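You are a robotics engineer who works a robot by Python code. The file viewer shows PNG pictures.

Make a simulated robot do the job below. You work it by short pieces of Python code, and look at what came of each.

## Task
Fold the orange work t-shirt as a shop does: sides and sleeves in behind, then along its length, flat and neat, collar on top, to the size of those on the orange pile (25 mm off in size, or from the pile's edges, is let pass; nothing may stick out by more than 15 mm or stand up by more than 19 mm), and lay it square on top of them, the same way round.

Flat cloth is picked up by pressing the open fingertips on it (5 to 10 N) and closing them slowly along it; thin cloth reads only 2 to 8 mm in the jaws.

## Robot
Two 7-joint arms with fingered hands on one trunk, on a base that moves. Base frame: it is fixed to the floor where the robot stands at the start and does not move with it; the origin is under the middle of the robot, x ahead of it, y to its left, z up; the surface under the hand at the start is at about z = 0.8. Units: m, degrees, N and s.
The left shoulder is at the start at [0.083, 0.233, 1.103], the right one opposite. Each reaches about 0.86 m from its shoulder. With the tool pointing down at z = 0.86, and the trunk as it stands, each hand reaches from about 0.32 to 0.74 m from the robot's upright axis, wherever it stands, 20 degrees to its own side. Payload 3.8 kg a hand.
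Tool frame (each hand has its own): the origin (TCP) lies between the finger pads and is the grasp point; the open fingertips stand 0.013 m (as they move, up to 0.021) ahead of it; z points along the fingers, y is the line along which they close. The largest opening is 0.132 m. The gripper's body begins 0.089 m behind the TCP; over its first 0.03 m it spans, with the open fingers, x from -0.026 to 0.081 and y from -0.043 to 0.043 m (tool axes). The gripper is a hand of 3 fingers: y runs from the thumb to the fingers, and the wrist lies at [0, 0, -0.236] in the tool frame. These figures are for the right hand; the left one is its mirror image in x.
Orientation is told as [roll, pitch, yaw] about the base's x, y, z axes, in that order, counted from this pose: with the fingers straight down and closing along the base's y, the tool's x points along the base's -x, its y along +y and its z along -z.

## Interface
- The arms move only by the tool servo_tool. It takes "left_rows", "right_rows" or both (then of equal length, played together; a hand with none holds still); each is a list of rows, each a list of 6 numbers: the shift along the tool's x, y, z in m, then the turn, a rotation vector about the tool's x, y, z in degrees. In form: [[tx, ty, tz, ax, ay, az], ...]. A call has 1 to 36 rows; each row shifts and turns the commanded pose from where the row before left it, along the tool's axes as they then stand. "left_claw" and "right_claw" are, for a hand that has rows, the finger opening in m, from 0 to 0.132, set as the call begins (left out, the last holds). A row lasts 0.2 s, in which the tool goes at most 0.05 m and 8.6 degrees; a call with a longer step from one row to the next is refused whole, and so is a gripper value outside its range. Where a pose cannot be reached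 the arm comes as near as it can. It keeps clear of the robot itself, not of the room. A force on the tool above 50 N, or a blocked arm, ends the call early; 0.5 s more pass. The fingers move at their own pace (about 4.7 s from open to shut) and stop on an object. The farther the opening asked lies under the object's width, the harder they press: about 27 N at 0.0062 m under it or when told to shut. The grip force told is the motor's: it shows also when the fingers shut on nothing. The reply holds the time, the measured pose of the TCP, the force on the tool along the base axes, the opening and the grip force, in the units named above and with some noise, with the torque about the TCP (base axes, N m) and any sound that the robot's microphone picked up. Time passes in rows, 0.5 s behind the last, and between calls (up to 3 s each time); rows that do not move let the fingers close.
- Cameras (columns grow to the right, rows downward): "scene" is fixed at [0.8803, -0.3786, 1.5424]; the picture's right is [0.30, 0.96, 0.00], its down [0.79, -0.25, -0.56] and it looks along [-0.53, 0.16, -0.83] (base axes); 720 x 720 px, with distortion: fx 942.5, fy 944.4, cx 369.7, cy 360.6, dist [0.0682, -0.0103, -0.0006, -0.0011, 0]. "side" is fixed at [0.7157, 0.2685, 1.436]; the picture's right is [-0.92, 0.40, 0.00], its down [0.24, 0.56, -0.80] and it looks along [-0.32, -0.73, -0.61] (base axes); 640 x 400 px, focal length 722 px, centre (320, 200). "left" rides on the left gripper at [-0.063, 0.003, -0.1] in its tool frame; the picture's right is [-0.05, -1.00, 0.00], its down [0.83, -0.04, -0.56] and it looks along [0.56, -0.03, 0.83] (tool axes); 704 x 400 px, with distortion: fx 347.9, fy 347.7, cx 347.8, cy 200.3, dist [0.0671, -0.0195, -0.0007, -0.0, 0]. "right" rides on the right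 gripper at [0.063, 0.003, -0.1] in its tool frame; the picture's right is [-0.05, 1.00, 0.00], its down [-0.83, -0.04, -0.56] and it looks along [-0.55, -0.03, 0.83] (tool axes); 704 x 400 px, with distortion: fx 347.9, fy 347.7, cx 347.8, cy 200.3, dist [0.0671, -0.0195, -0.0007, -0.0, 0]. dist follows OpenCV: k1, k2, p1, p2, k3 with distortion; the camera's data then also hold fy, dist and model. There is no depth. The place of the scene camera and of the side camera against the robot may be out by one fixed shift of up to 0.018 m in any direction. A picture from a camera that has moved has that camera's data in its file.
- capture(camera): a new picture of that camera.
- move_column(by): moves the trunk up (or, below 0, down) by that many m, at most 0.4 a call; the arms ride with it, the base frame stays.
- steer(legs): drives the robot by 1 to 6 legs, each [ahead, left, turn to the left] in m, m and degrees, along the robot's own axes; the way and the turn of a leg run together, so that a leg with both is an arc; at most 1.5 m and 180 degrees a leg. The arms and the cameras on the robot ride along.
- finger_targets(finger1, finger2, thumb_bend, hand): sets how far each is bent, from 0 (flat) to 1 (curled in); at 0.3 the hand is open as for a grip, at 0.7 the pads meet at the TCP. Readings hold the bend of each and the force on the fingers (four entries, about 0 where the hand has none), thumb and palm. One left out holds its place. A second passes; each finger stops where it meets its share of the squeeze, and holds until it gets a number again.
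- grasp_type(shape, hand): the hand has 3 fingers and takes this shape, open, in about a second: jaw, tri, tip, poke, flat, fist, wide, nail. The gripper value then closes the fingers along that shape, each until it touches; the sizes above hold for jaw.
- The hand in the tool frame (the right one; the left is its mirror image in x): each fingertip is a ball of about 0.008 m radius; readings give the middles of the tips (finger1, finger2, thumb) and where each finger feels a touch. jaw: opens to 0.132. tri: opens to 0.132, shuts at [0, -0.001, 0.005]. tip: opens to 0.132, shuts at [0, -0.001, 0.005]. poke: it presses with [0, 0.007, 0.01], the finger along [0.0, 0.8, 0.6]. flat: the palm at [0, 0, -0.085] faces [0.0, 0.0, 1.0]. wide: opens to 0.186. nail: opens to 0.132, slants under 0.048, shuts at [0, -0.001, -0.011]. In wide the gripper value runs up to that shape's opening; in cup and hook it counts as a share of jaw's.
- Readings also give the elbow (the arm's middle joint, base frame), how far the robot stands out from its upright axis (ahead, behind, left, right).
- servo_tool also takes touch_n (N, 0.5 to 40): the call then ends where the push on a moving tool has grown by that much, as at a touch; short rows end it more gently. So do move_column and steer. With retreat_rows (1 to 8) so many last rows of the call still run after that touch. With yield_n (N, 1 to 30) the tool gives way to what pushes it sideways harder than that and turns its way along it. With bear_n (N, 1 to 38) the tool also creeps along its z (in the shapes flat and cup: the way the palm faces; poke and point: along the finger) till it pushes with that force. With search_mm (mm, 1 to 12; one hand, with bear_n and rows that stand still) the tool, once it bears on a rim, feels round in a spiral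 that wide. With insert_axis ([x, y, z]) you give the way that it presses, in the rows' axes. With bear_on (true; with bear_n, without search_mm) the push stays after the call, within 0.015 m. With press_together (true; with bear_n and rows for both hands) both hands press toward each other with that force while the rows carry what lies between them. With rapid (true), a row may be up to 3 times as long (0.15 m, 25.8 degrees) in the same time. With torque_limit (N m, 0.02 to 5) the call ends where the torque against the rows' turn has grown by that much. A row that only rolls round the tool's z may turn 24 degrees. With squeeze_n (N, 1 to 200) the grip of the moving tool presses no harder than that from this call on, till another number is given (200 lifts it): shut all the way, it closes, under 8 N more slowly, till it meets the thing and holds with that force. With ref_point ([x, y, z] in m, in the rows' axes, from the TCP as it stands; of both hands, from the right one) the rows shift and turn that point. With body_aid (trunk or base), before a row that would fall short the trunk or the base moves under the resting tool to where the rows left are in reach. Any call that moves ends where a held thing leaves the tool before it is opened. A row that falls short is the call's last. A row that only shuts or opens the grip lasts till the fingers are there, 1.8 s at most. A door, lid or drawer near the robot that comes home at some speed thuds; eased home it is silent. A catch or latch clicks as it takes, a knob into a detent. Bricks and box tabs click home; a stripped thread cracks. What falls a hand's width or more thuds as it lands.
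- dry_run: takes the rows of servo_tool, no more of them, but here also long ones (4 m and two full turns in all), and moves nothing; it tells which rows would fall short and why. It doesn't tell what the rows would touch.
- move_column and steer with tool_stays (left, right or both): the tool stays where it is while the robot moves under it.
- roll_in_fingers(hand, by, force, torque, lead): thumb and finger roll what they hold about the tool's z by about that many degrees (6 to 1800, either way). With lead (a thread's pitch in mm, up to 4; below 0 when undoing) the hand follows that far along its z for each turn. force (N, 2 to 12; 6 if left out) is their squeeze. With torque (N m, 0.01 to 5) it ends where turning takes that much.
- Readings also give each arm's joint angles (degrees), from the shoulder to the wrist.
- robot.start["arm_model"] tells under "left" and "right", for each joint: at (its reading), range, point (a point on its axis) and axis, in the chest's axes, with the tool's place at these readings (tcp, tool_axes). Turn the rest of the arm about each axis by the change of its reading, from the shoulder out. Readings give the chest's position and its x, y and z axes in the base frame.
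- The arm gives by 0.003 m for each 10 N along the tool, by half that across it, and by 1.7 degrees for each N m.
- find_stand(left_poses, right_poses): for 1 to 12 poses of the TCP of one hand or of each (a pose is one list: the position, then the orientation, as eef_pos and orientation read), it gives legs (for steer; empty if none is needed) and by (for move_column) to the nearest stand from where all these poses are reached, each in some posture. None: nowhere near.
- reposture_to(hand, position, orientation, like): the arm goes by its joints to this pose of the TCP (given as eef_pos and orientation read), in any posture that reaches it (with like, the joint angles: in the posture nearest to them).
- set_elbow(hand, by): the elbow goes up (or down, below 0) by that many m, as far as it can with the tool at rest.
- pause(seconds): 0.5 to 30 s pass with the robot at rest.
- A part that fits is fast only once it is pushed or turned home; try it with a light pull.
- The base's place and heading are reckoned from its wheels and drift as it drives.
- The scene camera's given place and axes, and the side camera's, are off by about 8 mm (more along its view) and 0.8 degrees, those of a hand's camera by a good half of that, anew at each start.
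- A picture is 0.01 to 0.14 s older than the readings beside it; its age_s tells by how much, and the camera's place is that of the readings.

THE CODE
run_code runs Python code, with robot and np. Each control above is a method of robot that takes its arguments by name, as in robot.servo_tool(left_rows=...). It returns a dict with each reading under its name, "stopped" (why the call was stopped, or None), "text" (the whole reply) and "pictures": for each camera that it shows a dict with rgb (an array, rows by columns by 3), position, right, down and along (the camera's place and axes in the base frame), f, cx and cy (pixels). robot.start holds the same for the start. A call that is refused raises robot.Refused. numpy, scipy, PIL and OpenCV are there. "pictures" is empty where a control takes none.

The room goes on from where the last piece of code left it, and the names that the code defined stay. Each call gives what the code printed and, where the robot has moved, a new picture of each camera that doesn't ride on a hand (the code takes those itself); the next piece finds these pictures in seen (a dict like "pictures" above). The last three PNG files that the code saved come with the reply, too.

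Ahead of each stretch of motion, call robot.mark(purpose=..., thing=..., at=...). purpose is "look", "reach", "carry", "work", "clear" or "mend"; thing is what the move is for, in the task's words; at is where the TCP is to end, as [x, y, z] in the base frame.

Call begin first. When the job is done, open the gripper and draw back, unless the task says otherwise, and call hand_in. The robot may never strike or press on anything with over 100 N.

Request:
begin()

```text
The code runs in /workdir/runs/start0.
time: 0.0
left_eef_pos: [0.4407, -0.0004, 0.9969]
left_orientation: [0.2, -0.1, 0.0]
left_contact_force: [0.0, 0.0, 0.0]
left_ft_torque: [0.0, 0.0, 0.0]
left_width: 0.1319
left_gripper_force: 0.1
left_shape: jaw
left_bend: [0.3, 0.3, 0.3]
left_finger forces: [0.1, 0.0, 0.0, 0.0, 0.1, 0.1]
left_fingertips: [[-0.0112, 0.0742, 0.0049], [0.0114, 0.0743, 0.0054], [-0.0002, -0.0751, 0.0036]]
left_joint angles: [128.7, 44.1, -74.5, 99.3, -71.3, 93.7, -5.4]
left_elbow: [0.3849, 0.291, 1.2051]
right_eef_pos: [0.3663, -0.4217, 1.0709]
right_orientation: [0.1, 0.3, -0.1]
right_contact_force: [0.0, 0.0, 0.0]
right_ft_torque: [0.0, 0.0, 0.0]
right_width: 0.1319
right_gripper_force: 0.1
right_shape: jaw
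right_bend: [0.3, 0.3, 0.3]
right_finger forces: [0.0, 0.1, 0.1, 0.1, 0.0, 0.0]
right_fingertips: [[0.0127, 0.0746, 0.0055], [-0.0114, 0.0739, 0.0054], [-0.0001, -0.0746, 0.0041]]
right_joint angles: [-54.0, 108.4, 106.4, 104.3, 113.2, -110.1, -59.0]
right_elbow: [0.1171, -0.5401, 1.1949]
trunk travel left (down, up): [-0.39, 0.092]
robot x, y, heading: [-0.0012, -0.0039, -0.0]
stands out: [0.53, 0.28, 0.34, 0.61]
chest position: [0.037, -0.0001, 1.0896]
chest axes: [[0.9053, 0.0, -0.4248], [0.0, 1.0, 0.0], [0.4248, 0.0, 0.9053]]
at 0 s; pictures: scene, side
```

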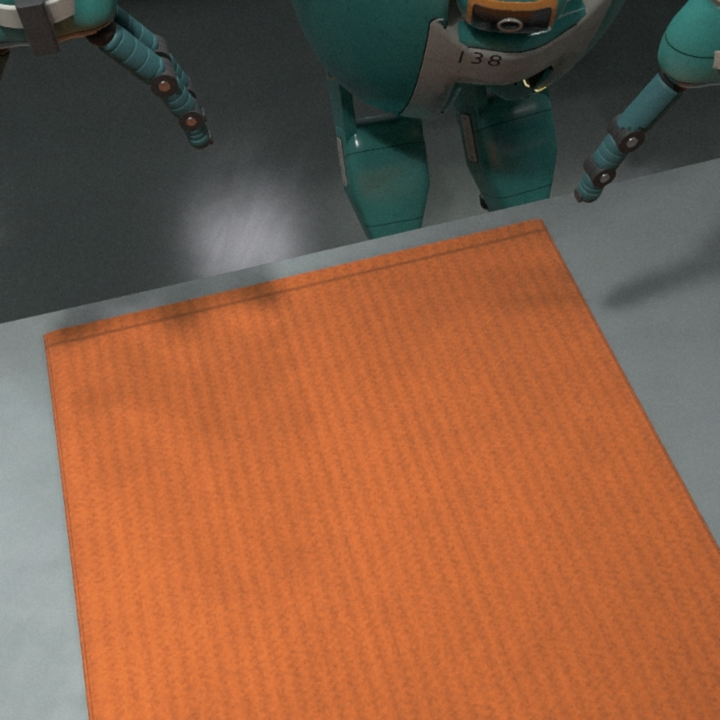

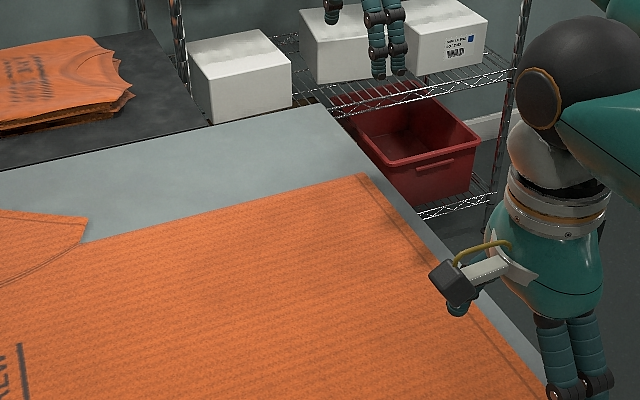

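```python
from PIL import Image
import json
print(robot.start.keys())
for k,v in robot.start.items():
    if k not in('pictures','text'): print(k,v)
for c in ['left','right']:
    r=robot.capture(camera=c)
    print(r.keys())
    p=r['pictures'][c]
    print({k:v for k,v in p.items() if k!='rgb'})
    Image.fromarray(p['rgb']).save(f'{c}.png')
for c,p in robot.start['pictures'].items():
    print(c,{k:v for k,v in p.items() if k!='rgb'})
```

```text
dict_keys(['stopped', 'text', 'time', 'left_eef_pos', 'left_orientation', 'left_contact_force', 'left_ft_torque', 'left_width', 'left_gripper_force', 'left_shape', 'left_bend', 'left_finger forces', 'left_fingertips', 'left_joint angles', 'left_elbow', 'right_eef_pos', 'right_orientation', 'right_contact_force', 'right_ft_torque', 'right_width', 'right_gripper_force', 'right_shape', 'right_bend', 'right_finger forces', 'right_fingertips', 'right_joint angles', 'right_elbow', 'trunk travel left (down, up)', 'robot x, y, heading', 'stands out', 'chest position', 'chest axes', 'pictures', 'arm_model'])
stopped None
time 0.0
left_eef_pos [0.4407, -0.0004, 0.9969]
left_orientation [0.2, -0.1, 0.0]
left_contact_force [0.0, 0.0, 0.0]
left_ft_torque [0.0, 0.0, 0.0]
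left_width 0.1319
left_gripper_force 0.1
left_shape jaw
left_bend [0.3, 0.3, 0.3]
left_finger forces [0.1, 0.0, 0.0, 0.0, 0.1, 0.1]
left_fingertips [[-0.0112, 0.0742, 0.0049], [0.0114, 0.0743, 0.0054], [-0.0002, -0.0751, 0.0036]]
left_joint angles [128.7, 44.1, -74.5, 99.3, -71.3, 93.7, -5.4]
left_elbow [0.3849, 0.291, 1.2051]
right_eef_pos [0.3663, -0.4217, 1.0709]
right_orientation [0.1, 0.3, -0.1]
right_contact_force [0.0, 0.0, 0.0]
right_ft_torque [0.0, 0.0, 0.0]
right_width 0.1319
right_gripper_force 0.1
right_shape jaw
right_bend [0.3, 0.3, 0.3]
right_finger forces [0.0, 0.1, 0.1, 0.1, 0.0, 0.0]
right_fingertips [[0.0127, 0.0746, 0.0055], [-0.0114, 0.0739, 0.0054], [-0.0001, -0.0746, 0.0041]]
right_joint angles [-54.0, 108.4, 106.4, 104.3, 113.2, -110.1, -59.0]
right_elbow [0.1171, -0.5401, 1.1949]
trunk travel left (down, up) [-0.39, 0.092]
robot x, y, heading [-0.0012, -0.0039, -0.0]
stands out [0.53, 0.28, 0.34, 0.61]
chest position [0.037, -0.0001, 1.0896]
chest axes [[0.9053, 0.0, -0.4248], [0.0, 1.0, 0.0], [0.4248, 0.0, 0.9053]]
arm_model {'left': {'at': [128.69, 44.12, -74.54, 99.3, -71.28, 93.73, -5.39], 'range': [[-66.0, 170.0], [-23.0, 147.0], [-147.0, 147.0], [2.0, 144.0], [-164.0, 164.0], [-115.0, 115.0], [-172.0, 172.0]], 'point': [[0.02, 0.1739, 0.0], [0.0359, 0.2331, 0.0317], [0.1032, 0.259, 0.0961], [0.2654, 0.291, 0.2526], [0.2922, 0.1996, 0.282], [0.3042, -0.0015, 0.3013], [0.3276, -0.0013, 0.2515]], 'axis': [[0.0, -0.9553, -0.2955], [-0.6251, -0.2307, 0.7457], [-0.6959, -0.2679, -0.6663], [0.6967, -0.0271, -0.7168], [-0.0593, 0.9937, -0.0951], [0.9007, 0.0943, 0.4242], [-0.4257, -0.0043, 0.9048]], 'slides': [False, False, False, False, False, False, False], 'tcp': [0.4048, -0.0005, 0.0874], 'tool_axes': [[-0.9049, -0.0004, -0.4257], [-0.0022, 1.0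, 0.0037], [0.4257, 0.0043, -0.9048]]}, 'right': {'at': [-53.98, 108.43, 106.37, 104.3, 113.22, -110.09, -59.04], 'range': [[-66.0, 170.0], [-23.0, 147.0], [-147.0, 147.0], [2.0, 144.0], [-164.0, 164.0], [-115.0, 115.0], [-172.0, 172.0]], 'point': [[0.02, -0.1739, 0.0], [0.0035, -0.2404, 0.008], [0.0052, -0.3324, 0.0378], [0.0272, -0.5396, 0.1294], [0.088, -0.5192, 0.2057], [0.2068, -0.4219, 0.3375], [0.2299, -0.4218, 0.2876]], 'axis': [[0.0, -0.9553, 0.2955], [-0.5881, 0.239, 0.7727], [0.0175, -0.9514, 0.3076], [-0.7921, 0.1745, 0.5848], [0.5868, 0.4811, 0.6513], [0.4664, -0.8584, 0.2138], [0.42, 0.0021, -0.9075]], 'slides': [False, False, False, False, False, False, False], 'tcp': [0.3061, -0.4214, 0.123], 'tool_axes': [[-0.9075, 0.0017, -0.42], [0.0006, 1.0, 0.0026], [0.42, 0.0021, -0.9075]]}}
dict_keys(['stopped', 'text', 'taken', 'pictures'])
{'position': array([0.5034, 0.0017, 1.0974]), 'right': array([ 0.0528, -0.9986, -0.0038]), 'down': array([-0.8313, -0.0461,  0.554 ]), 'along': array([-0.5534, -0.0261, -0.8325]), 'f': 347.9, 'cx': 347.8, 'cy': 200.3, 'fy': 347.7, 'dist': array([ 0.0671, -0.0195, -0.0007, -0.    ,  0.    ]), 'model': 'radial', 'age_s': 0.036}
dict_keys(['stopped', 'text', 'taken', 'pictures'])
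{'position': array([ 0.3041, -0.4187,  1.1714]), 'right': array([0.0532, 0.9986, 0.0014]), 'down': array([ 0.8335, -0.0453,  0.5508]), 'along': array([ 0.5501, -0.0281, -0.8347]), 'f': 347.9, 'cx': 347.8, 'cy': 200.3, 'fy': 347.7, 'dist': array([ 0.0671, -0.0195, -0.0007, -0.    ,  0.    ]), 'model': 'radial', 'age_s': 0.028}
scene {'position': array([ 0.8803, -0.3786,  1.5424]), 'right': array([0.2956, 0.9553, 0.    ]), 'down': array([ 0.7944, -0.2458, -0.5554]), 'along': array([-0.5306,  0.1642, -0.8316]), 'f': 942.5, 'cx': 369.7, 'cy': 360.6, 'fy': 944.4, 'dist': array([ 0.0682, -0.0103, -0.0006, -0.0011,  0.    ]), 'model': 'radial', 'age_s': 0.03}
right {'position': array([ 0.3041, -0.4187,  1.1714]), 'right': array([0.0532, 0.9986, 0.0014]), 'down': array([ 0.8335, -0.0453,  0.5508]), 'along': array([ 0.5501, -0.0281, -0.8347]), 'f': 347.9, 'cx': 347.8, 'cy': 200.3, 'fy': 347.7, 'dist': array([ 0.0671, -0.0195, -0.0007, -0.    ,  0.    ]), 'model': 'radial', 'age_s': 0.028}
left {'position': array([0.5034, 0.0017, 1.0974]), 'right': array([ 0.0528, -0.9986, -0.0038]), 'down': array([-0.8313, -0.0461,  0.554 ]), 'along': array([-0.5534, -0.0261, -0.8325]), 'f': 347.9, 'cx': 347.8, 'cy': 200.3, 'fy': 347.7, 'dist': array([ 0.0671, -0.0195, -0.0007, -0.    ,  0.    ]), 'model': 'radial', 'age_s': 0.036}
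side {'position': array([0.7157, 0.2685, 1.436 ]), 'right': array([-0.9161,  0.401 ,  0.    ]), 'down': array([ 0.2431,  0.5553, -0.7953]), 'along': array([-0.3189, -0.7286, -0.6062]), 'f': 722.4, 'cx': 320.0, 'cy': 200.0, 'age_s': 0.028}
at 0 s; pictures: left.png, right.png
```

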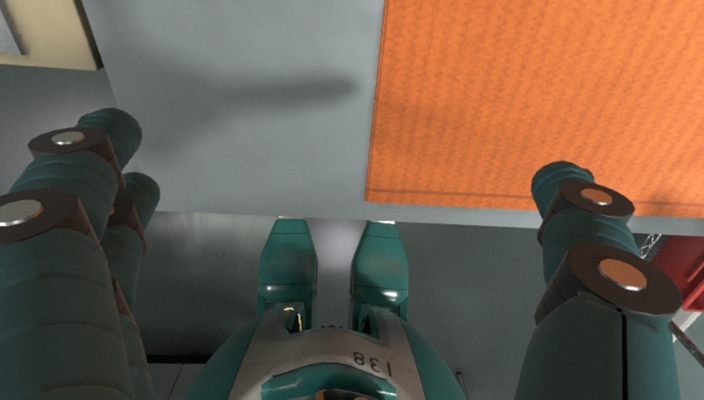

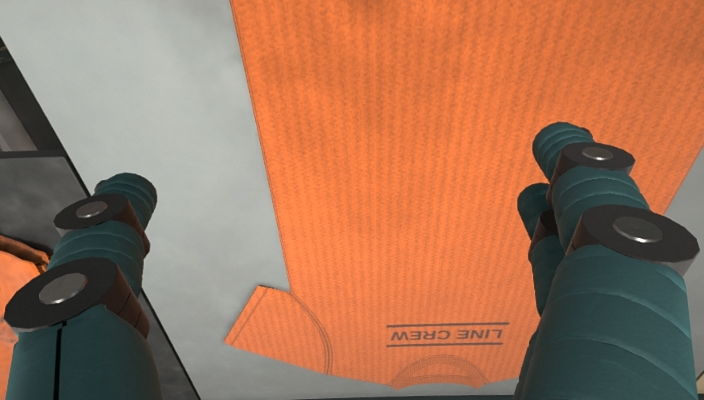

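```python
import cv2
def proj(p,P):
    P=np.asarray(P,float); d=P-np.array(p['position'])
    x=d@np.array(p['right']); y=d@np.array(p['down']); z=d@np.array(p['along'])
    x=x/z;y=y/z
    if 'dist' in p and p['dist'] is not None:
        k1,k2,p1,p2,k3=p['dist']; r2=x*x+y*y
        s=1+k1*r2+k2*r2**2+k3*r2**3
        x,y=x*s+2*p1*x*y+p2*(r2+2*x*x), y*s+p1*(r2+2*y*y)+2*p2*x*y
        bad=(r2>2.2)
    else: bad=np.zeros_like(z,bool)
    u=p['f']*x+p['cx']; v=p.get('fy',p['f'])*y+p['cy']
    u=np.where((z<=0)|bad,-1e4,u)
    return np.stack([u,v],-1)
def ray(p,u,v):
    K=np.array([[p['f'],0,p['cx']],[0,p.get('fy',p['f']),p['cy']],[0,0,1]])
    D=np.array(p.get('dist',np.zeros(5)),float)
    x,y=cv2.undistortPoints(np.array([[[u,v]]],float),K,D)[0,0]
    d=x*np.array(p['right'])+y*np.array(p['down'])+np.array(p['along'])
    return np.array(p['position']),d/np.linalg.norm(d)
def bp(p,u,v,z=0.8):
    o,d=ray(p,u,v); return o+d*(z-o[2])/d[2]
def tri(obs):
    A=np.zeros((3,3));b=np.zeros(3)
    rs=[ray(*o) for o in obs]
    for o,d in rs:
        M=np.eye(3)-np.outer(d,d);A+=M;b+=M@o
    X=np.linalg.solve(A,b)
    return X,[np.linalg.norm((np.eye(3)-np.outer(d,d))@(X-o)) for o,d in rs]
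def top(p,z=0.8,xr=(0.15,1.3),yr=(-1.3,0.4),s=600,grid=0.1):
    # image: up=+x, left=+y
    H=int((xr[1]-xr[0])*s);W=int((yr[1]-yr[0])*s)
    X=xr[1]-(np.arange(H)+.5)/s;Y=yr[1]-(np.arange(W)+.5)/s
    P=np.stack([np.repeat(X[:,None],W,1),np.repeat(Y[None],H,0),np.full((H,W),z)],-1)
    uv=proj(p,P).astype(np.float32)
    im=cv2.remap(np.ascontiguousarray(p['rgb']),uv[...,0],uv[...,1],cv2.INTER_CUBIC)
    if grid:
        ov=im.copy()
        for x in np.arange(np.ceil(xr[0]/grid)*grid,xr[1],grid):
            r=int((xr[1]-x)*s);cv2.line(ov,(0,r),(W,r),(0,255,255),1);cv2.putText(im,f'{x:.2f}',(2,r-2),0,0.4,(255,255,0),1);cv2.putText(ov,f'{x:.2f}',(2,r-2),0,0.4,(255,255,0),1)
        for y in np.arange(np.ceil(yr[0]/grid)*grid,yr[1],grid):
            c=int((yr[1]-y)*s);cv2.line(ov,(c,0),(c,H),(0,255,255),1);cv2.putText(im,f'{y:.2f}',(c+2,12),0,0.4,(255,255,0),1);cv2.putText(ov,f'{y:.2f}',(c+2,12),0,0.4,(255,255,0),1)
        im=cv2.addWeighted(ov,0.35,im,0.65,0)
    return im
def save(im,n): Image.fromarray(im).save(n+'.png')
def cap(c): return robot.capture(camera=c)['pictures'][c]
P0={c:cap(c) for c in ['scene','side','left','right']}
save(top(P0['right']),'a');save(top(P0['side']),'b')
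save(cv2.resize(P0['side']['rgb'][0:200,0:240],None,fx=4,fy=4,interpolation=cv2.INTER_CUBIC),'c')
print('hem R', tri([(P0['scene'],44,335),(P0['side'],365,172)]))
print('hem L', tri([(P0['scene'],542,219),(P0['left'],365,201)]))
print('sleeve corner', tri([(P0['right'],258,285),(P0['side'],88,217)]))
print('armpit', tri([(P0['right'],290,291),(P0['side'],79,243)]))
```

```text
hem R (array([ 0.2971103 , -0.51828039,  0.81215548]), [np.float64(0.0006169132717734269), np.float64(0.0006169132717736046)])
hem L (array([ 0.32173056, -0.02347489,  0.83249325]), [np.float64(0.004805891513627218), np.float64(0.004805891513627258)])
sleeve corner (array([ 0.69449771, -0.57631372,  0.80552508]), [np.float64(0.004698726775359056), np.float64(0.004698726775359297)])
armpit (array([ 0.71482801, -0.53146632,  0.80091706]), [np.float64(0.0041951601676707695), np.float64(0.004195160167671074)])
at 0 s; pictures: a.png, b.png, c.png
```

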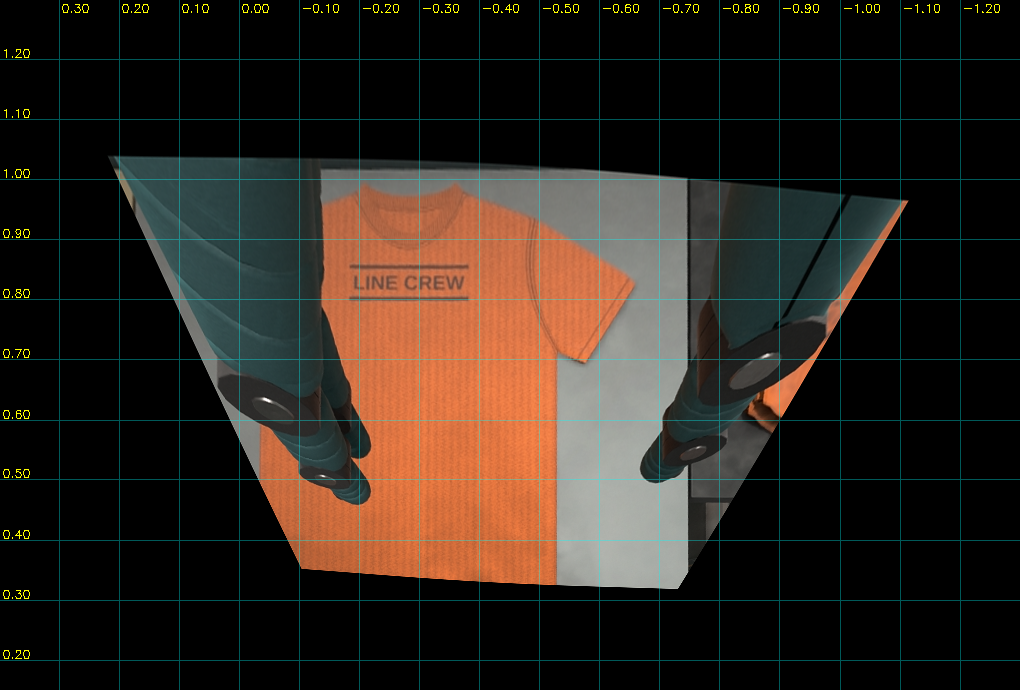

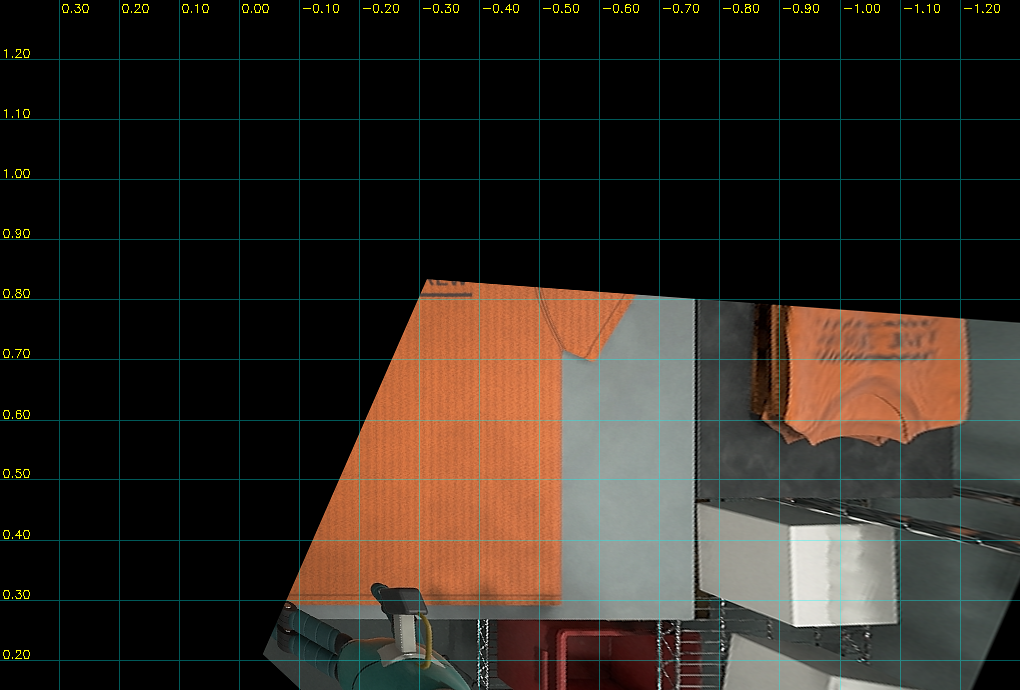

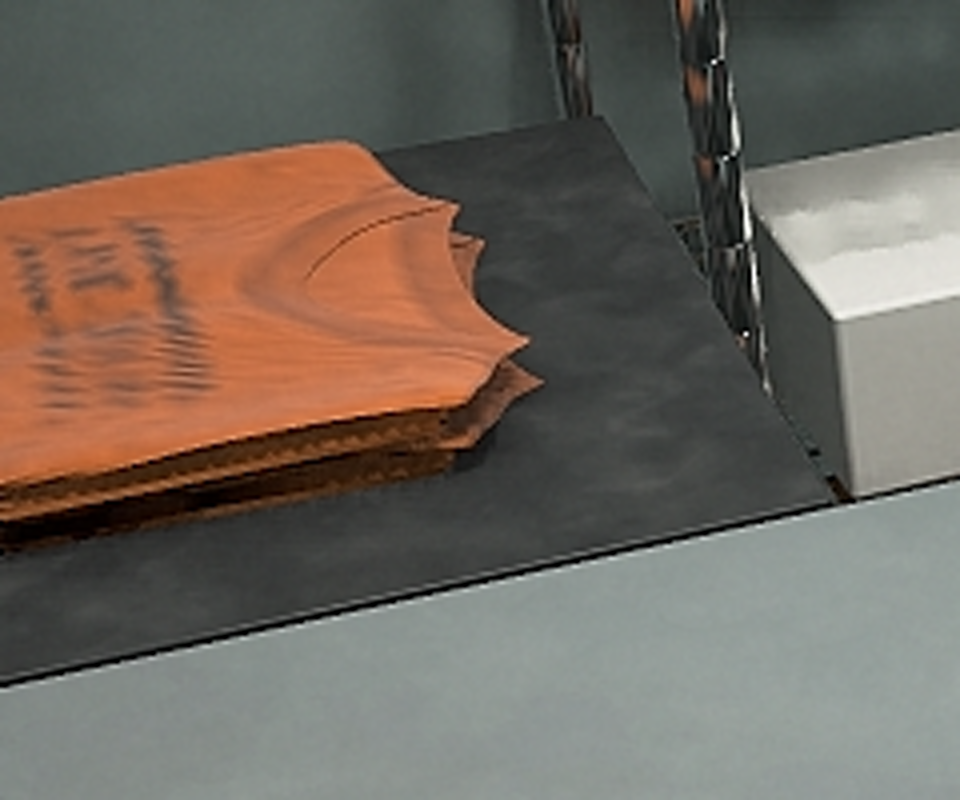

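```python
from scipy.spatial.transform import Rotation as Rot
R0=np.diag([-1.,1,-1])
def Rm(o): return Rot.from_euler('xyz',o,degrees=True).as_matrix()@R0
def Ori(R): return Rot.from_matrix(R@R0.T).as_euler('xyz',degrees=True)
S=robot.start
def row(p0,Ra,p1,Rb):
    return list(Ra.T@(np.array(p1)-np.array(p0)))+list(Rot.from_matrix(Ra.T@Rb).as_rotvec(degrees=True))
for pose in ([0.95,-0.233,0.81,0,0,0],[0.95,-0.233,0.81,0,-30,0],[0.95,-0.233,0.81,0,-45,0],[0.85,-0.233,0.81,0,-30,0],[0.85,-0.233,0.81,0,0,0],[0.8,-0.233,0.81,0,0,0],[0.75,-0.233,0.81,0,0,0]):
    r=robot.find_stand(right_poses=[pose])
    print(pose,r['text'])
    r=robot.dry_run(right_rows=[row(S['right_eef_pos'],Rm(S['right_orientation']),pose[:3],Rm(pose[3:]))])
    print('   ',r['text'])
print(Rm([0,-30,0]))
save(cv2.resize(P0['right']['rgb'][270:400,200:540],None,fx=4,fy=4,interpolation=cv2.INTER_CUBIC),'a')
save(top(P0['left'],xr=(-0.3,0.7),yr=(-0.8,0.8)),'b')
save(top(P0['side'],z=0.85,xr=(0.45,0.85),yr=(-1.2,-0.7),s=2000,grid=0.05),'c')
```

```text
[0.95, -0.233, 0.81, 0, 0, 0] legs: [[0.15, -0.15, 0.0], [0.0, 0.0, 60.0]]
by: 0.0
    right hand would fall short: row 1 (row 1: joint 2 at its end (1 is at the shoulder); short by 0.418 m and 0.0 degrees; no clear posture reaches the last pose from here; it does with the base 0.3 m ahead and 0.0 to the left; with body_aid the robot looks for a place from which the rows are in reach)
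right fingertips at the last pose, as now bent (base frame): [[0.938, -0.158, 0.805], [0.962, -0.158, 0.805], [0.95, -0.307, 0.806]]
[0.95, -0.233, 0.81, 0, -30, 0] legs: [[0.15, 0.0, 0.0], [0.0, 0.0, 60.0]]
by: 0.0
    right hand would fall short: row 1 (row 1: joint 2 at its end (1 is at the shoulder); short by 0.356 m and 16.0 degrees; no clear posture reaches the last pose from here; it does with the base 0.2 m ahead and 0.0 to the left; with body_aid the robot looks for a place from which the rows are in reach)
right fingertips at the last pose, as now bent (base frame): [[0.942, -0.158, 0.8], [0.963, -0.158, 0.812], [0.952, -0.307, 0.807]]
[0.95, -0.233, 0.81, 0, -45, 0] legs: [[0.15, 0.0, 0.0], [0.0, 0.0, 30.0]]
by: 0.0
    right hand would fall short: row 1 (row 1: joint 2 at its end (1 is at the shoulder); short by 0.319 m and 21.0 degrees; no clear posture reaches the last pose from here; it does with the base 0.1 m ahead and 0.0 to the left and the trunk moved by -0.15; with body_aid the robot looks for a place from which the rows are in reach)
right fingertips at the last pose, as now bent (base frame): [[0.945, -0.158, 0.798], [0.962, -0.158, 0.815], [0.953, -0.307, 0.807]]
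[0.85, -0.233, 0.81, 0, -30, 0] legs: [[0.15, 0.0, 0.0], [0.0, 0.0, 15.0]]
by: 0.0
    right hand would fall short: row 1 (row 1: joint 1, 2 at its end (1 is at the shoulder); short by 0.249 m and 13.0 degrees; the last pose is in reach with the trunk moved by -0.15 m; with body_aid the robot looks for a place from which the rows are in reach)
right fingertips at the last pose, as now bent (base frame): [[0.842, -0.159, 0.8], [0.863, -0.159, 0.812], [0.852, -0.308, 0.807]]
[0.85, -0.233, 0.81, 0, 0, 0] legs: [[0.15, 0.0, 0.0], [0.0, 0.0, 60.0]]
by: 0.0
    right hand would fall short: row 1 (row 1: joint 2 at its end (1 is at the shoulder); short by 0.322 m and 0.0 degrees; no clear posture reaches the last pose from here; it does with the base 0.2 m ahead and 0.0 to the left; with body_aid the robot looks for a place from which the rows are in reach)
right fingertips at the last pose, as now bent (base frame): [[0.838, -0.159, 0.805], [0.862, -0.159, 0.805], [0.85, -0.308, 0.806]]
[0.8, -0.233, 0.81, 0, 0, 0] legs: [[0.15, 0.0, 0.0], [0.0, 0.0, 30.0]]
by: 0.0
    right hand would fall short: row 1 (row 1: joint 2 at its end (1 is at the shoulder); short by 0.275 m and 0.0 degrees; no clear posture reaches the last pose from here; it does with the base 0.2 m ahead and 0.0 to the left; with body_aid the robot looks for a place from which the rows are in reach)
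right fingertips at the last pose, as now bent (base frame): [[0.788, -0.159, 0.805], [0.812, -0.159, 0.805], [0.8, -0.308, 0.806]]
[0.75, -0.233, 0.81, 0, 0, 0] legs: [[0.15, 0.0, 0.0], [0.0, 0.0, 15.0]]
by: 0.0
    right hand would fall short: row 1 (row 1: joint 2 at its end (1 is at the shoulder); short by 0.228 m and 0.0 degrees; no clear posture reaches the last pose from here; it does with the base 0.1 m ahead and 0.0 to the left; it does with the tool turned by [0.0, -30.0, 0.0] degrees about the base axes; with body_aid the robot looks for a place from which the rows are in reach)
right fingertips at the last pose, as now bent (base frame): [[0.738, -0.159, 0.805], [0.762, -0.159, 0.805], [0.75, -0.308, 0.806]]
[[-0.8660254  0.         0.5      ]
 [ 0.         1.         0.       ]
 [-0.5        0.        -0.8660254]]
at 0 s; pictures: scene, side, a.png, b.png, c.png
```

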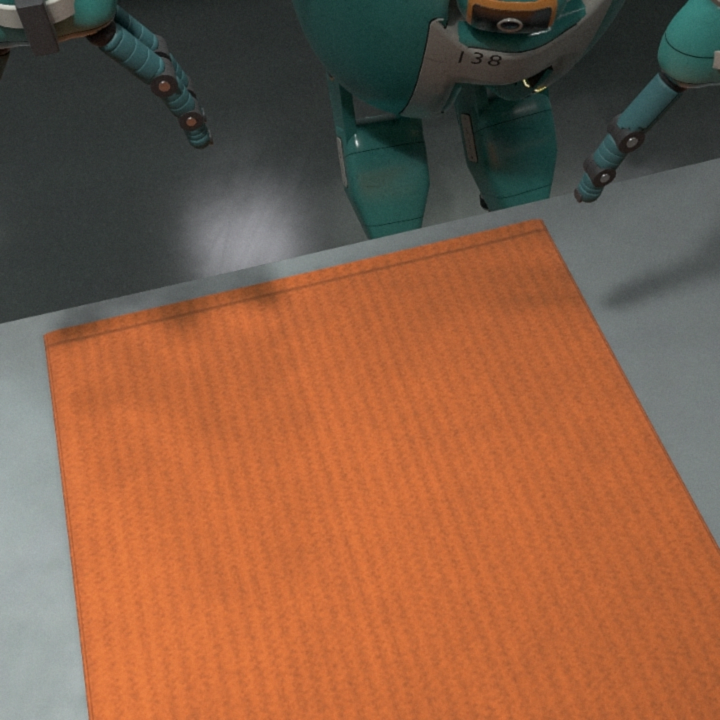

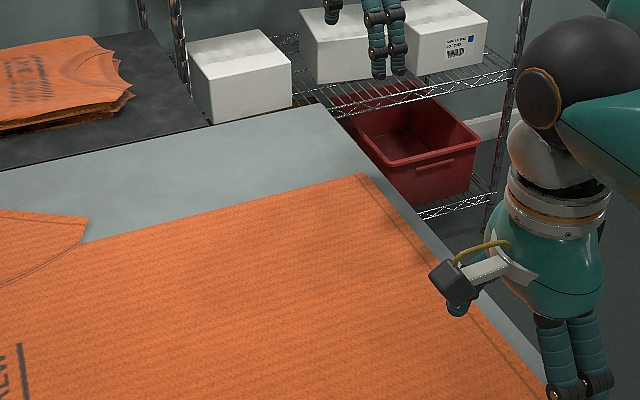

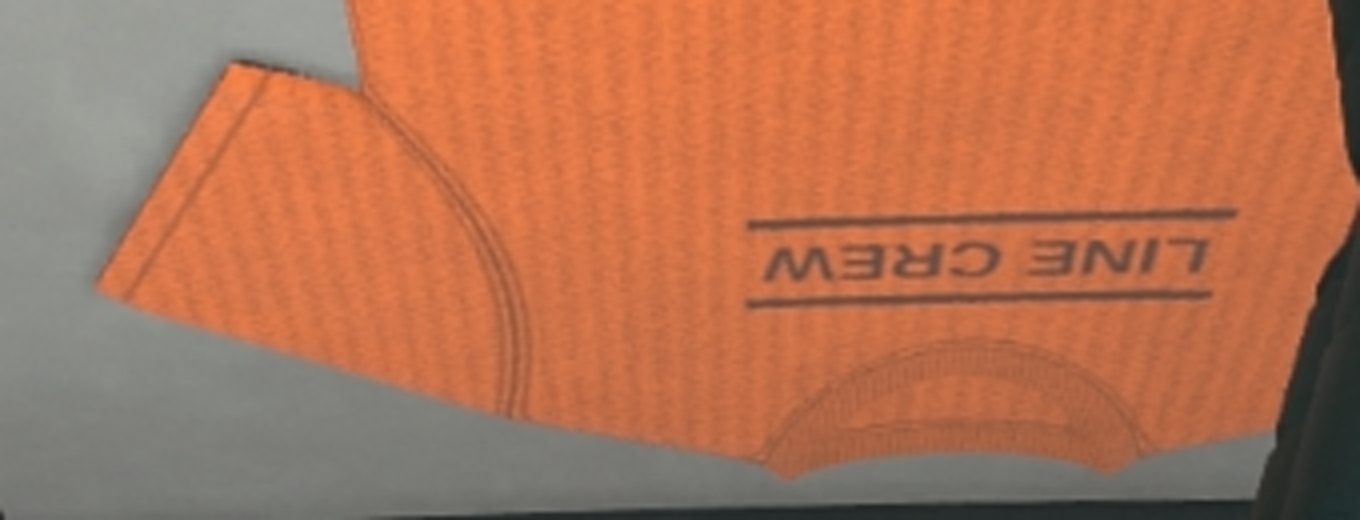

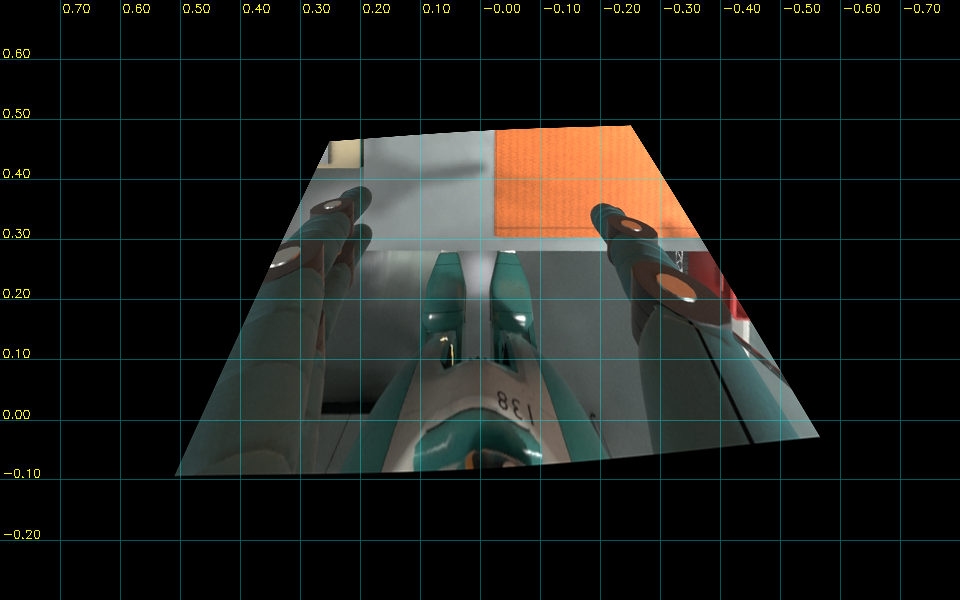

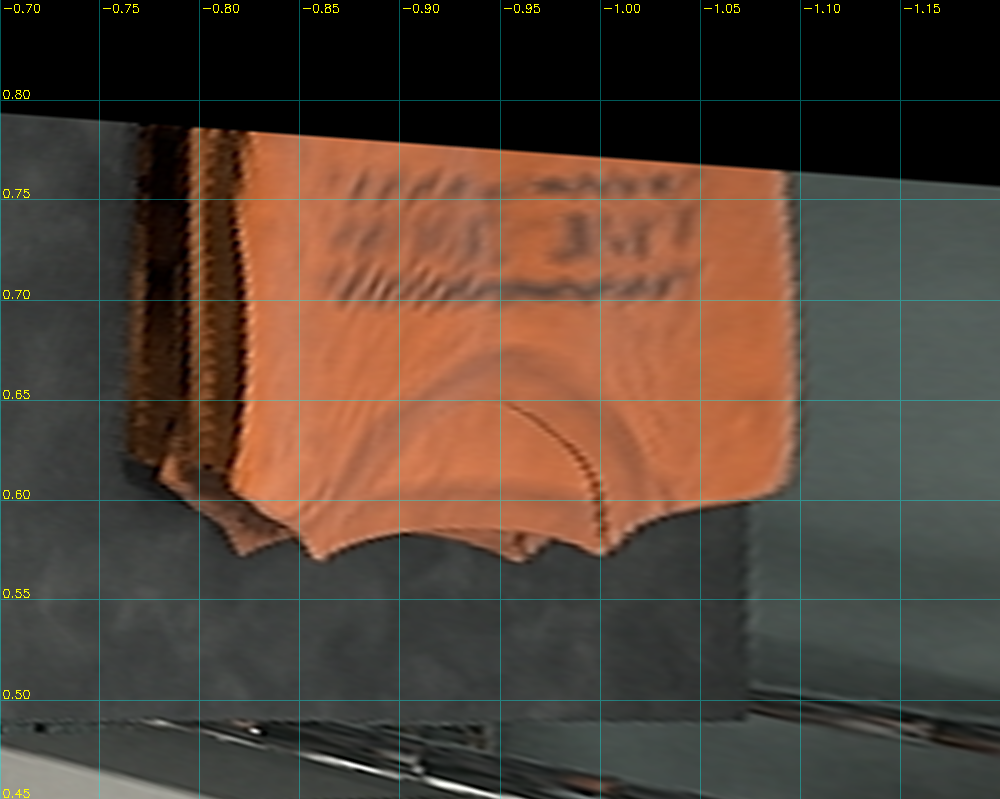

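```python
print('138',tri([(P0['scene'],480,58),(P0['left'],374,360)]))
print('toe R floor',bp(P0['scene'],395,236,0.05),bp(P0['left'],380,222,0.05))
print('scene orange', tri([(P0['scene'],510,24),(P0['left'],345,399)]))
save(cv2.resize(P0['scene']['rgb'][0:260,280:640],None,fx=3,fy=3,interpolation=cv2.INTER_CUBIC),'a')
save(cv2.resize(P0['left']['rgb'][200:400,160:520],None,fx=3,fy=3,interpolation=cv2.INTER_CUBIC),'b')
save(cv2.resize(P0['right']['rgb'][120:400,0:200],None,fx=4,fy=4,interpolation=cv2.INTER_CUBIC),'c')
print('dark corner',tri([(P0['right'],63,151),(P0['side'],211,125)]))
AM=S['arm_model']
def fk(h,q,chest=None,pts=False):
    m=AM[h]; R=np.eye(3); t=np.zeros(3); ax=[];pp=[]
    for i in range(7):
        a=np.array(m['axis'][i]);a=a/np.linalg.norm(a);p=np.array(m['point'][i])
        ax.append(R@a);pp.append(R@p+t)
        Ri=Rot.from_rotvec(a*np.radians(q[i]-m['at'][i])).as_matrix()
        t=R@(p-Ri@p)+t; R=R@Ri
    P=R@np.array(m['tcp'])+t; Q=R@np.array(m['tool_axes']).T
    if chest is not None:
        c,C=chest; P=c+C@P;Q=C@Q;ax=[C@a for a in ax];pp=[c+C@p for p in pp]
    return (P,Q,ax,pp) if pts else (P,Q)
def chest_of(r): return np.array(r['chest position']),np.array(r['chest axes']).T
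for h in ['left','right']:
    P,Q,ax,pp=fk(h,S[h+'_joint angles'],chest_of(S),True); print(P,Ori(Q));print(np.round(pp,3))
    P,Q,ax,pp=fk(h,[0,0,0,0,0,0,0],None,True); print(P,Q.round(2));print(np.round(pp,3));print(np.round(ax,2))
```

```text
138 (array([ 0.15800588, -0.03857944,  0.8947515 ]), [np.float64(0.01259822562165921), np.float64(0.012598225621659364)])
toe R floor [-0.35413762  0.0586609   0.05      ] [-0.28430703 -0.15749323  0.05      ]
scene orange (array([ 0.1518044 , -0.00884387,  0.92765385]), [np.float64(0.009905883461495077), np.float64(0.009905883461495112)])
dark corner (array([ 0.46602171, -0.75067178,  0.80265223]), [np.float64(0.003015749278339135), np.float64(0.0030157492783388956)])
[ 4.40576766e-01 -9.87955436e-04  9.96998709e-01] [ 0.18513764 -0.09599004 -0.01917549]
[[ 0.055  0.174  1.081]
 [ 0.083  0.233  1.103]
 [ 0.171  0.259  1.133]
 [ 0.385  0.291  1.206]
 [ 0.421  0.199  1.221]
 [ 0.44  -0.002  1.233]
 [ 0.44  -0.002  1.178]]
[ 0.01999947  0.24274443 -0.85638541] [[-0.  1.  0.]
 [ 1.  0. -0.]
 [-0. -0. -1.]]
[[ 0.02   0.174  0.   ]
 [ 0.02   0.243 -0.   ]
 [ 0.02   0.243 -0.097]
 [ 0.05   0.243 -0.322]
 [ 0.02   0.243 -0.418]
 [ 0.02   0.243 -0.62 ]
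 [ 0.02   0.243 -0.675]]
[[ 0.   -0.96 -0.3 ]
 [ 1.   -0.   -0.  ]
 [-0.    0.    1.  ]
 [ 0.   -1.    0.  ]
 [ 0.    0.    1.  ]
 [ 0.   -1.    0.  ]
 [-0.    0.    1.  ]]
[ 0.36629145 -0.42172738  1.07099546] [ 0.10657834  0.28503349 -0.16812276]
[[ 0.055 -0.174  1.081]
 [ 0.044 -0.24   1.095]
 [ 0.058 -0.333  1.122]
 [ 0.116 -0.54   1.195]
 [ 0.204 -0.519  1.238]
 [ 0.367 -0.422  1.307]
 [ 0.367 -0.422  1.252]]
[ 0.0200075  -0.24303233 -0.85635224] [[ 0.  1.  0.]
 [ 1.  0. -0.]
 [-0.  0. -1.]]
[[ 0.02  -0.174  0.   ]
 [ 0.02  -0.243 -0.   ]
 [ 0.02  -0.243 -0.097]
 [ 0.05  -0.243 -0.322]
 [ 0.02  -0.243 -0.418]
 [ 0.02  -0.243 -0.62 ]
 [ 0.02  -0.243 -0.675]]
[[ 0.   -0.96  0.3 ]
 [-1.   -0.   -0.  ]
 [ 0.    0.   -1.  ]
 [ 0.   -1.   -0.  ]
 [ 0.    0.   -1.  ]
 [ 0.   -1.    0.  ]
 [ 0.   -0.   -1.  ]]
at 0 s; pictures: a.png, b.png, c.png
```

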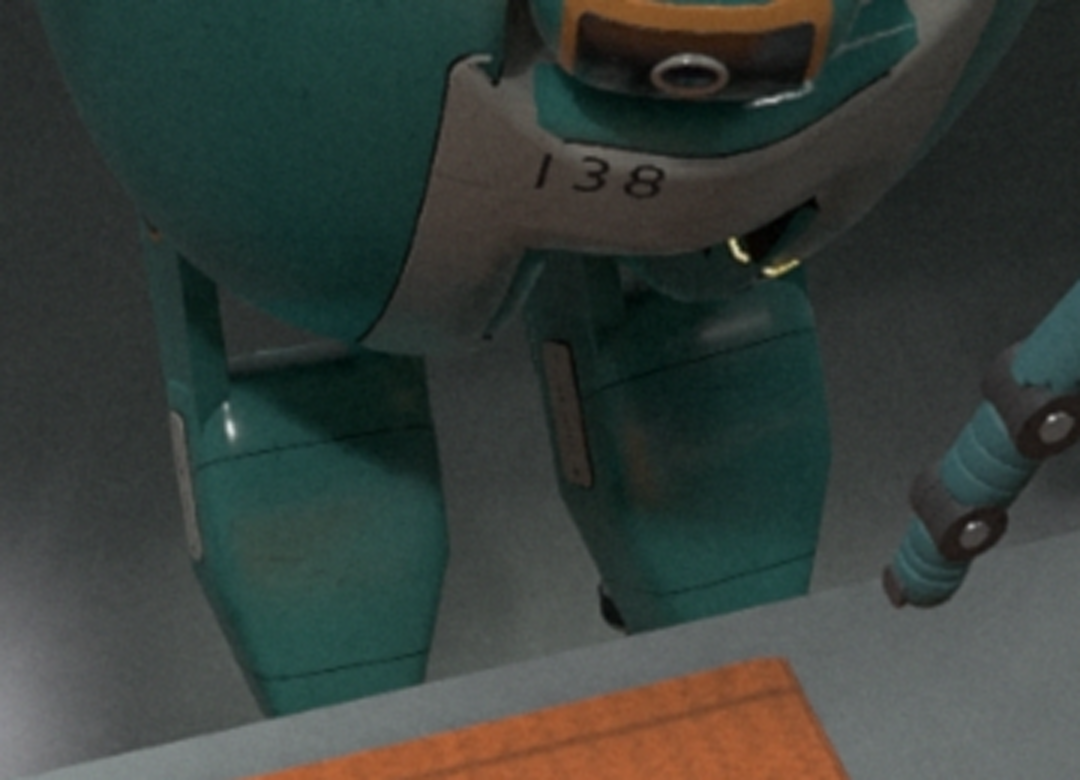

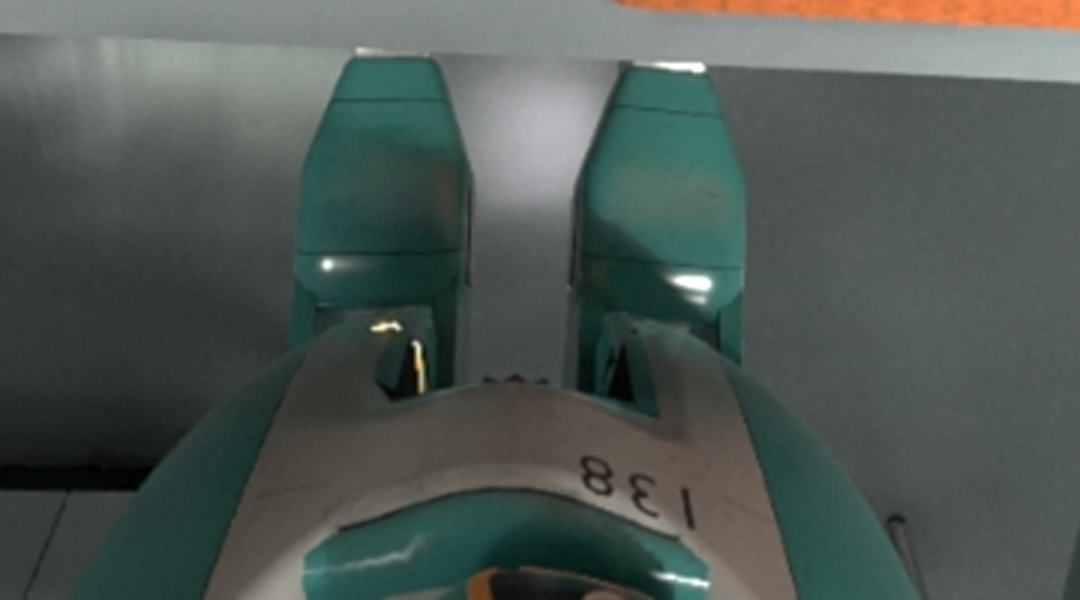

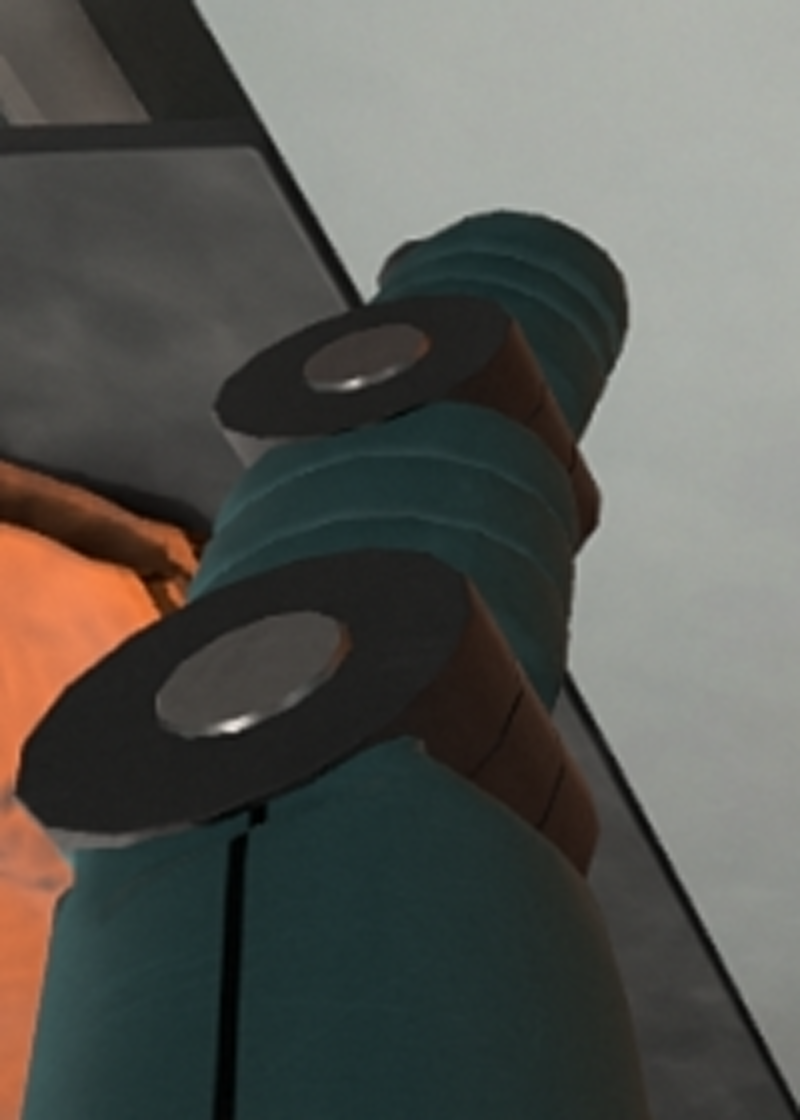

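```python
from scipy.optimize import least_squares
def rodr(a,th):
    K=np.array([[0,-a[2],a[1]],[a[2],0,-a[0]],[-a[1],a[0],0]]);return np.eye(3)+np.sin(th)*K+(1-np.cos(th))*K@K
MA={h:(np.array(AM[h]['axis'])/np.linalg.norm(AM[h]['axis'],axis=1)[:,None],np.array(AM[h]['point']),np.array(AM[h]['at']),np.array(AM[h]['tcp']),np.array(AM[h]['tool_axes']).T,np.array(AM[h]['range'])) for h in AM}
def fk2(h,q):
    A,Pt,at,tcp,T,_=MA[h];R=np.eye(3);t=np.zeros(3);ax=np.zeros((7,3));pp=np.zeros((7,3))
    for i in range(7):
        ax[i]=R@A[i];pp[i]=R@Pt[i]+t
        Ri=rodr(A[i],np.radians(q[i]-at[i]));t=R@(Pt[i]-Ri@Pt[i])+t;R=R@Ri
    return R@tcp+t,R@T,ax,pp
def ik(h,P,Q,chest,q0,it=80,marg=4,center=0.15):
    c,C=chest;P=C.T@(np.array(P)-c);Q=C.T@Q;rg=MA[h][5];lo=rg[:,0]+marg;hi=rg[:,1]-marg
    q=np.clip(np.array(q0,float),lo,hi);mid=(lo+hi)/2;hw=(hi-lo)/2
    for k in range(it):
        p,R,ax,pp=fk2(h,q)
        e=np.r_[P-p,0.3*Rot.from_matrix(Q@R.T).as_rotvec()]
        J=np.vstack([np.cross(ax,p-pp).T,0.3*ax.T])
        w=np.ones(7)
        for _ in range(2):
            Jw=J*w;Ji=Jw.T@np.linalg.inv(Jw@Jw.T+1e-4*np.eye(6))
            g=-((q-mid)/hw)**5*center*(k<it-15)
            dq=w*(Ji@e+(np.eye(7)-Ji@Jw)@g)
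            m=np.abs(dq).max()
            if m>0.25:dq*=0.25/m
            qn=q+np.degrees(dq);w=np.where((qn<lo)|(qn>hi),0.02,w)
        q=np.clip(qn,lo,hi)
    p,R,ax,pp=fk2(h,q)
    return q,np.linalg.norm(P-p),np.degrees(np.linalg.norm(Rot.from_matrix(Q@R.T).as_rotvec())),c+pp@C.T
def Rz(a): return Rot.from_euler('z',a,degrees=True).as_matrix()
def Ry(a): return Rot.from_euler('y',a,degrees=True).as_matrix()
def Rx(a): return Rot.from_euler('x',a,degrees=True).as_matrix()
CH0=chest_of(S)
def chest_at(bx,by,psi,dz=0):
    c,C=CH0;return np.array([bx,by,0])+Rz(psi)@(c+[0,0,dz]),Rz(psi)@C
def rel(pose_p,R,bx,by,psi):
    p=Rz(-psi)@(np.array(pose_p)-[bx,by,0]);return list(p+[-0.0012,-0.0039,0])+list(Ori(Rz(-psi)@R))
qn=[70,40,-40,80,-30,40,0]
np.set_printoptions(precision=3,suppress=True,linewidth=170)
for b in [(0.08,-0.35,45),(0.08,-0.3,60),(0.05,-0.25,60),(0.1,-0.2,45),(0.0,-0.2,75),(0.05,-0.35,75)]:
    ch=chest_at(*b)
    for tilt in (0,25,40):
        q,e,a,pp=ik('right',[0.94,-0.148,0.81],Ry(-tilt)@R0,ch,qn)
        print(b,'R tilt',tilt,q.round(),round(e,3),round(a,1),pp[3])
    for tilt in (0,-25):
        q,e,a,pp=ik('left',[0.32,-0.148,0.81],Ry(-tilt)@R0,ch,qn)
        print(b,'L tilt',tilt,q.round(),round(e,3),round(a,1),pp[3],robot.find_stand(left_poses=[rel([0.32,-0.148,0.81],Ry(-tilt)@R0,*b)])['text'].replace('\n',' '))
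print(tri([(P0['scene'],280+707/3,363/3),(P0['left'],160+383/3,200+252/3)]))
print(tri([(P0['scene'],280+737/3,574/3),(P0['left'],160+390/3,200+100/3)]))
```

```text
(0.08, -0.35, 45) R tilt 0 [104.  47. -91.  13. -71.  76. 122.] 0.053 7.8 [ 0.598 -0.32   1.072]
(0.08, -0.35, 45) R tilt 25 [101.  45. -77.  17.  78. -64. -46.] 0.0 0.0 [ 0.592 -0.311  1.059]
(0.08, -0.35, 45) R tilt 40 [ 94.  57. -75.  52.  53. -62. -15.] 0.0 0.0 [ 0.619 -0.387  1.053]
(0.08, -0.35, 45) L tilt 0 [119.  33. -90. 122. -92.  74. -20.] 0.0 0.0 [0.194 0.11  1.128] legs: [] by: 0.0
(0.08, -0.35, 45) L tilt -25 [123.  22. -96.  98. -64.  84. -40.] 0.0 0.0 [0.236 0.061 1.133] legs: [] by: 0.0
(0.08, -0.3, 60) R tilt 0 [ 93.  71. -90.  18. -64.  80. 116.] 0.016 2.3 [ 0.638 -0.263  1.076]
(0.08, -0.3, 60) R tilt 25 [ 66.  85. -48.  64.  71. -67. -28.] 0.0 0.0 [ 0.649 -0.373  1.071]
(0.08, -0.3, 60) R tilt 40 [ 53.  86. -39.  79.  49. -65. -10.] 0.0 0.0 [ 0.645 -0.402  1.058]
(0.08, -0.3, 60) L tilt 0 [125.  12. -89. 110. -89.  73. -26.] 0.0 0.0 [0.167 0.095 1.131] legs: [] by: 0.0
(0.08, -0.3, 60) L tilt -25 [129.  -1. -94.  82. -62.  86. -47.] 0.0 0.0 [0.207 0.035 1.129] legs: [] by: -0.1
(0.05, -0.25, 60) R tilt 0 [ 90.  74. -90.  15. -61.  79. 110.] 0.025 3.7 [ 0.613 -0.234  1.074]
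(0.05, -0.25, 60) R tilt 25 [-61. 143.  18.  45. -28.  38. 124.] 0.0 0.0 [ 0.588 -0.249  1.149]
(0.05, -0.25, 60) R tilt 40 [-54. 136.  23.  67.  88. -27.  -2.] 0.0 0.0 [ 0.591 -0.281  1.172]
(0.05, -0.25, 60) L tilt 0 [127.   2. -88. 100. -87.  74. -25.] 0.0 0.0 [0.17  0.098 1.129] legs: [] by: 0.0
(0.05, -0.25, 60) L tilt -25 [130. -11. -93.  70. -60.  89. -48.] 0.0 0.0 [0.2   0.031 1.119] legs: [[0.0, -0.075, 0.0]] by: 0.0
(0.1, -0.2, 45) R tilt 0 [ 99.  59. -90.  15. -69.  82. 112.] 0.009 1.3 [ 0.641 -0.237  1.073]
(0.1, -0.2, 45) R tilt 25 [ 89.  81. -75.  69.  76. -62. -28.] 0.0 0.0 [ 0.645 -0.363  1.095]
(0.1, -0.2, 45) R tilt 40 [ 77.  83. -66.  84.  50. -61.  -8.] 0.0 0.0 [ 0.638 -0.392  1.078]
(0.1, -0.2, 45) L tilt 0 [126.   8. -88. 118. -91.  73.   1.] 0.0 0.0 [0.296 0.137 1.133] legs: [] by: 0.0
(0.1, -0.2, 45) L tilt -25 [125.   2. -91.  94. -63.  80. -24.] 0.0 0.0 [0.305 0.112 1.118] legs: [] by: 0.0
(0.0, -0.2, 75) R tilt 0 [-62. 122.  -4.  36.   7.  57.  93.] 0.058 12.4 [ 0.559 -0.179  1.156]
(0.0, -0.2, 75) R tilt 25 [  1.  92.   5.  44.  92. -56. -56.] 0.0 0.0 [ 0.569 -0.26   1.08 ]
(0.0, -0.2, 75) R tilt 40 [-20.  86.  24.  66.  63. -46. -29.] 0.0 0.0 [ 0.555 -0.314  1.079]
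(0.0, -0.2, 75) L tilt 0 [141. -19. -86.  77. -76.  68. -41.] 0.018 3.5 [0.097 0.052 1.15 ] legs: [[-0.075, -0.075, 0.0]] by: 0.0
(0.0, -0.2, 75) L tilt -25 [148. -19. -94.  59. -49.  77. -54.] 0.083 19.3 [0.098 0.038 1.173] legs: [[0.0, -0.15, 0.0]] by: 0.0
(0.05, -0.35, 75) R tilt 0 [-62. 133.   6.  35.  -1.  59. 109.] 0.048 10.4 [ 0.594 -0.265  1.152]
(0.05, -0.35, 75) R tilt 25 [-61. 135.   8.  46. 160. -37. -55.] 0.001 0.1 [ 0.59  -0.255  1.153]
(0.05, -0.35, 75) R tilt 40 [-50. 128.  13.  66.  93. -27.   0.] 0.0 0.0 [ 0.596 -0.286  1.174]
(0.05, -0.35, 75) L tilt 0 [127.   1. -88.  90. -85.  74. -50.] 0.0 0.0 [0.08  0.013 1.124] legs: [] by: 0.0
(0.05, -0.35, 75) L tilt -25 [132. -19. -95.  53. -62.  95. -71.] 0.0 0.0 [ 0.142 -0.078  1.109] legs: [[0.075, -0.075, 0.0]] by: 0.0
(array([0.03 , 0.086, 0.674]), [np.float64(0.007953383312602591), np.float64(0.007953383312602648)])
(array([0.092, 0.087, 0.607]), [np.float64(0.006243828322570819), np.float64(0.0062438283225708276)])
at 0 s; pictures: scene, side
```

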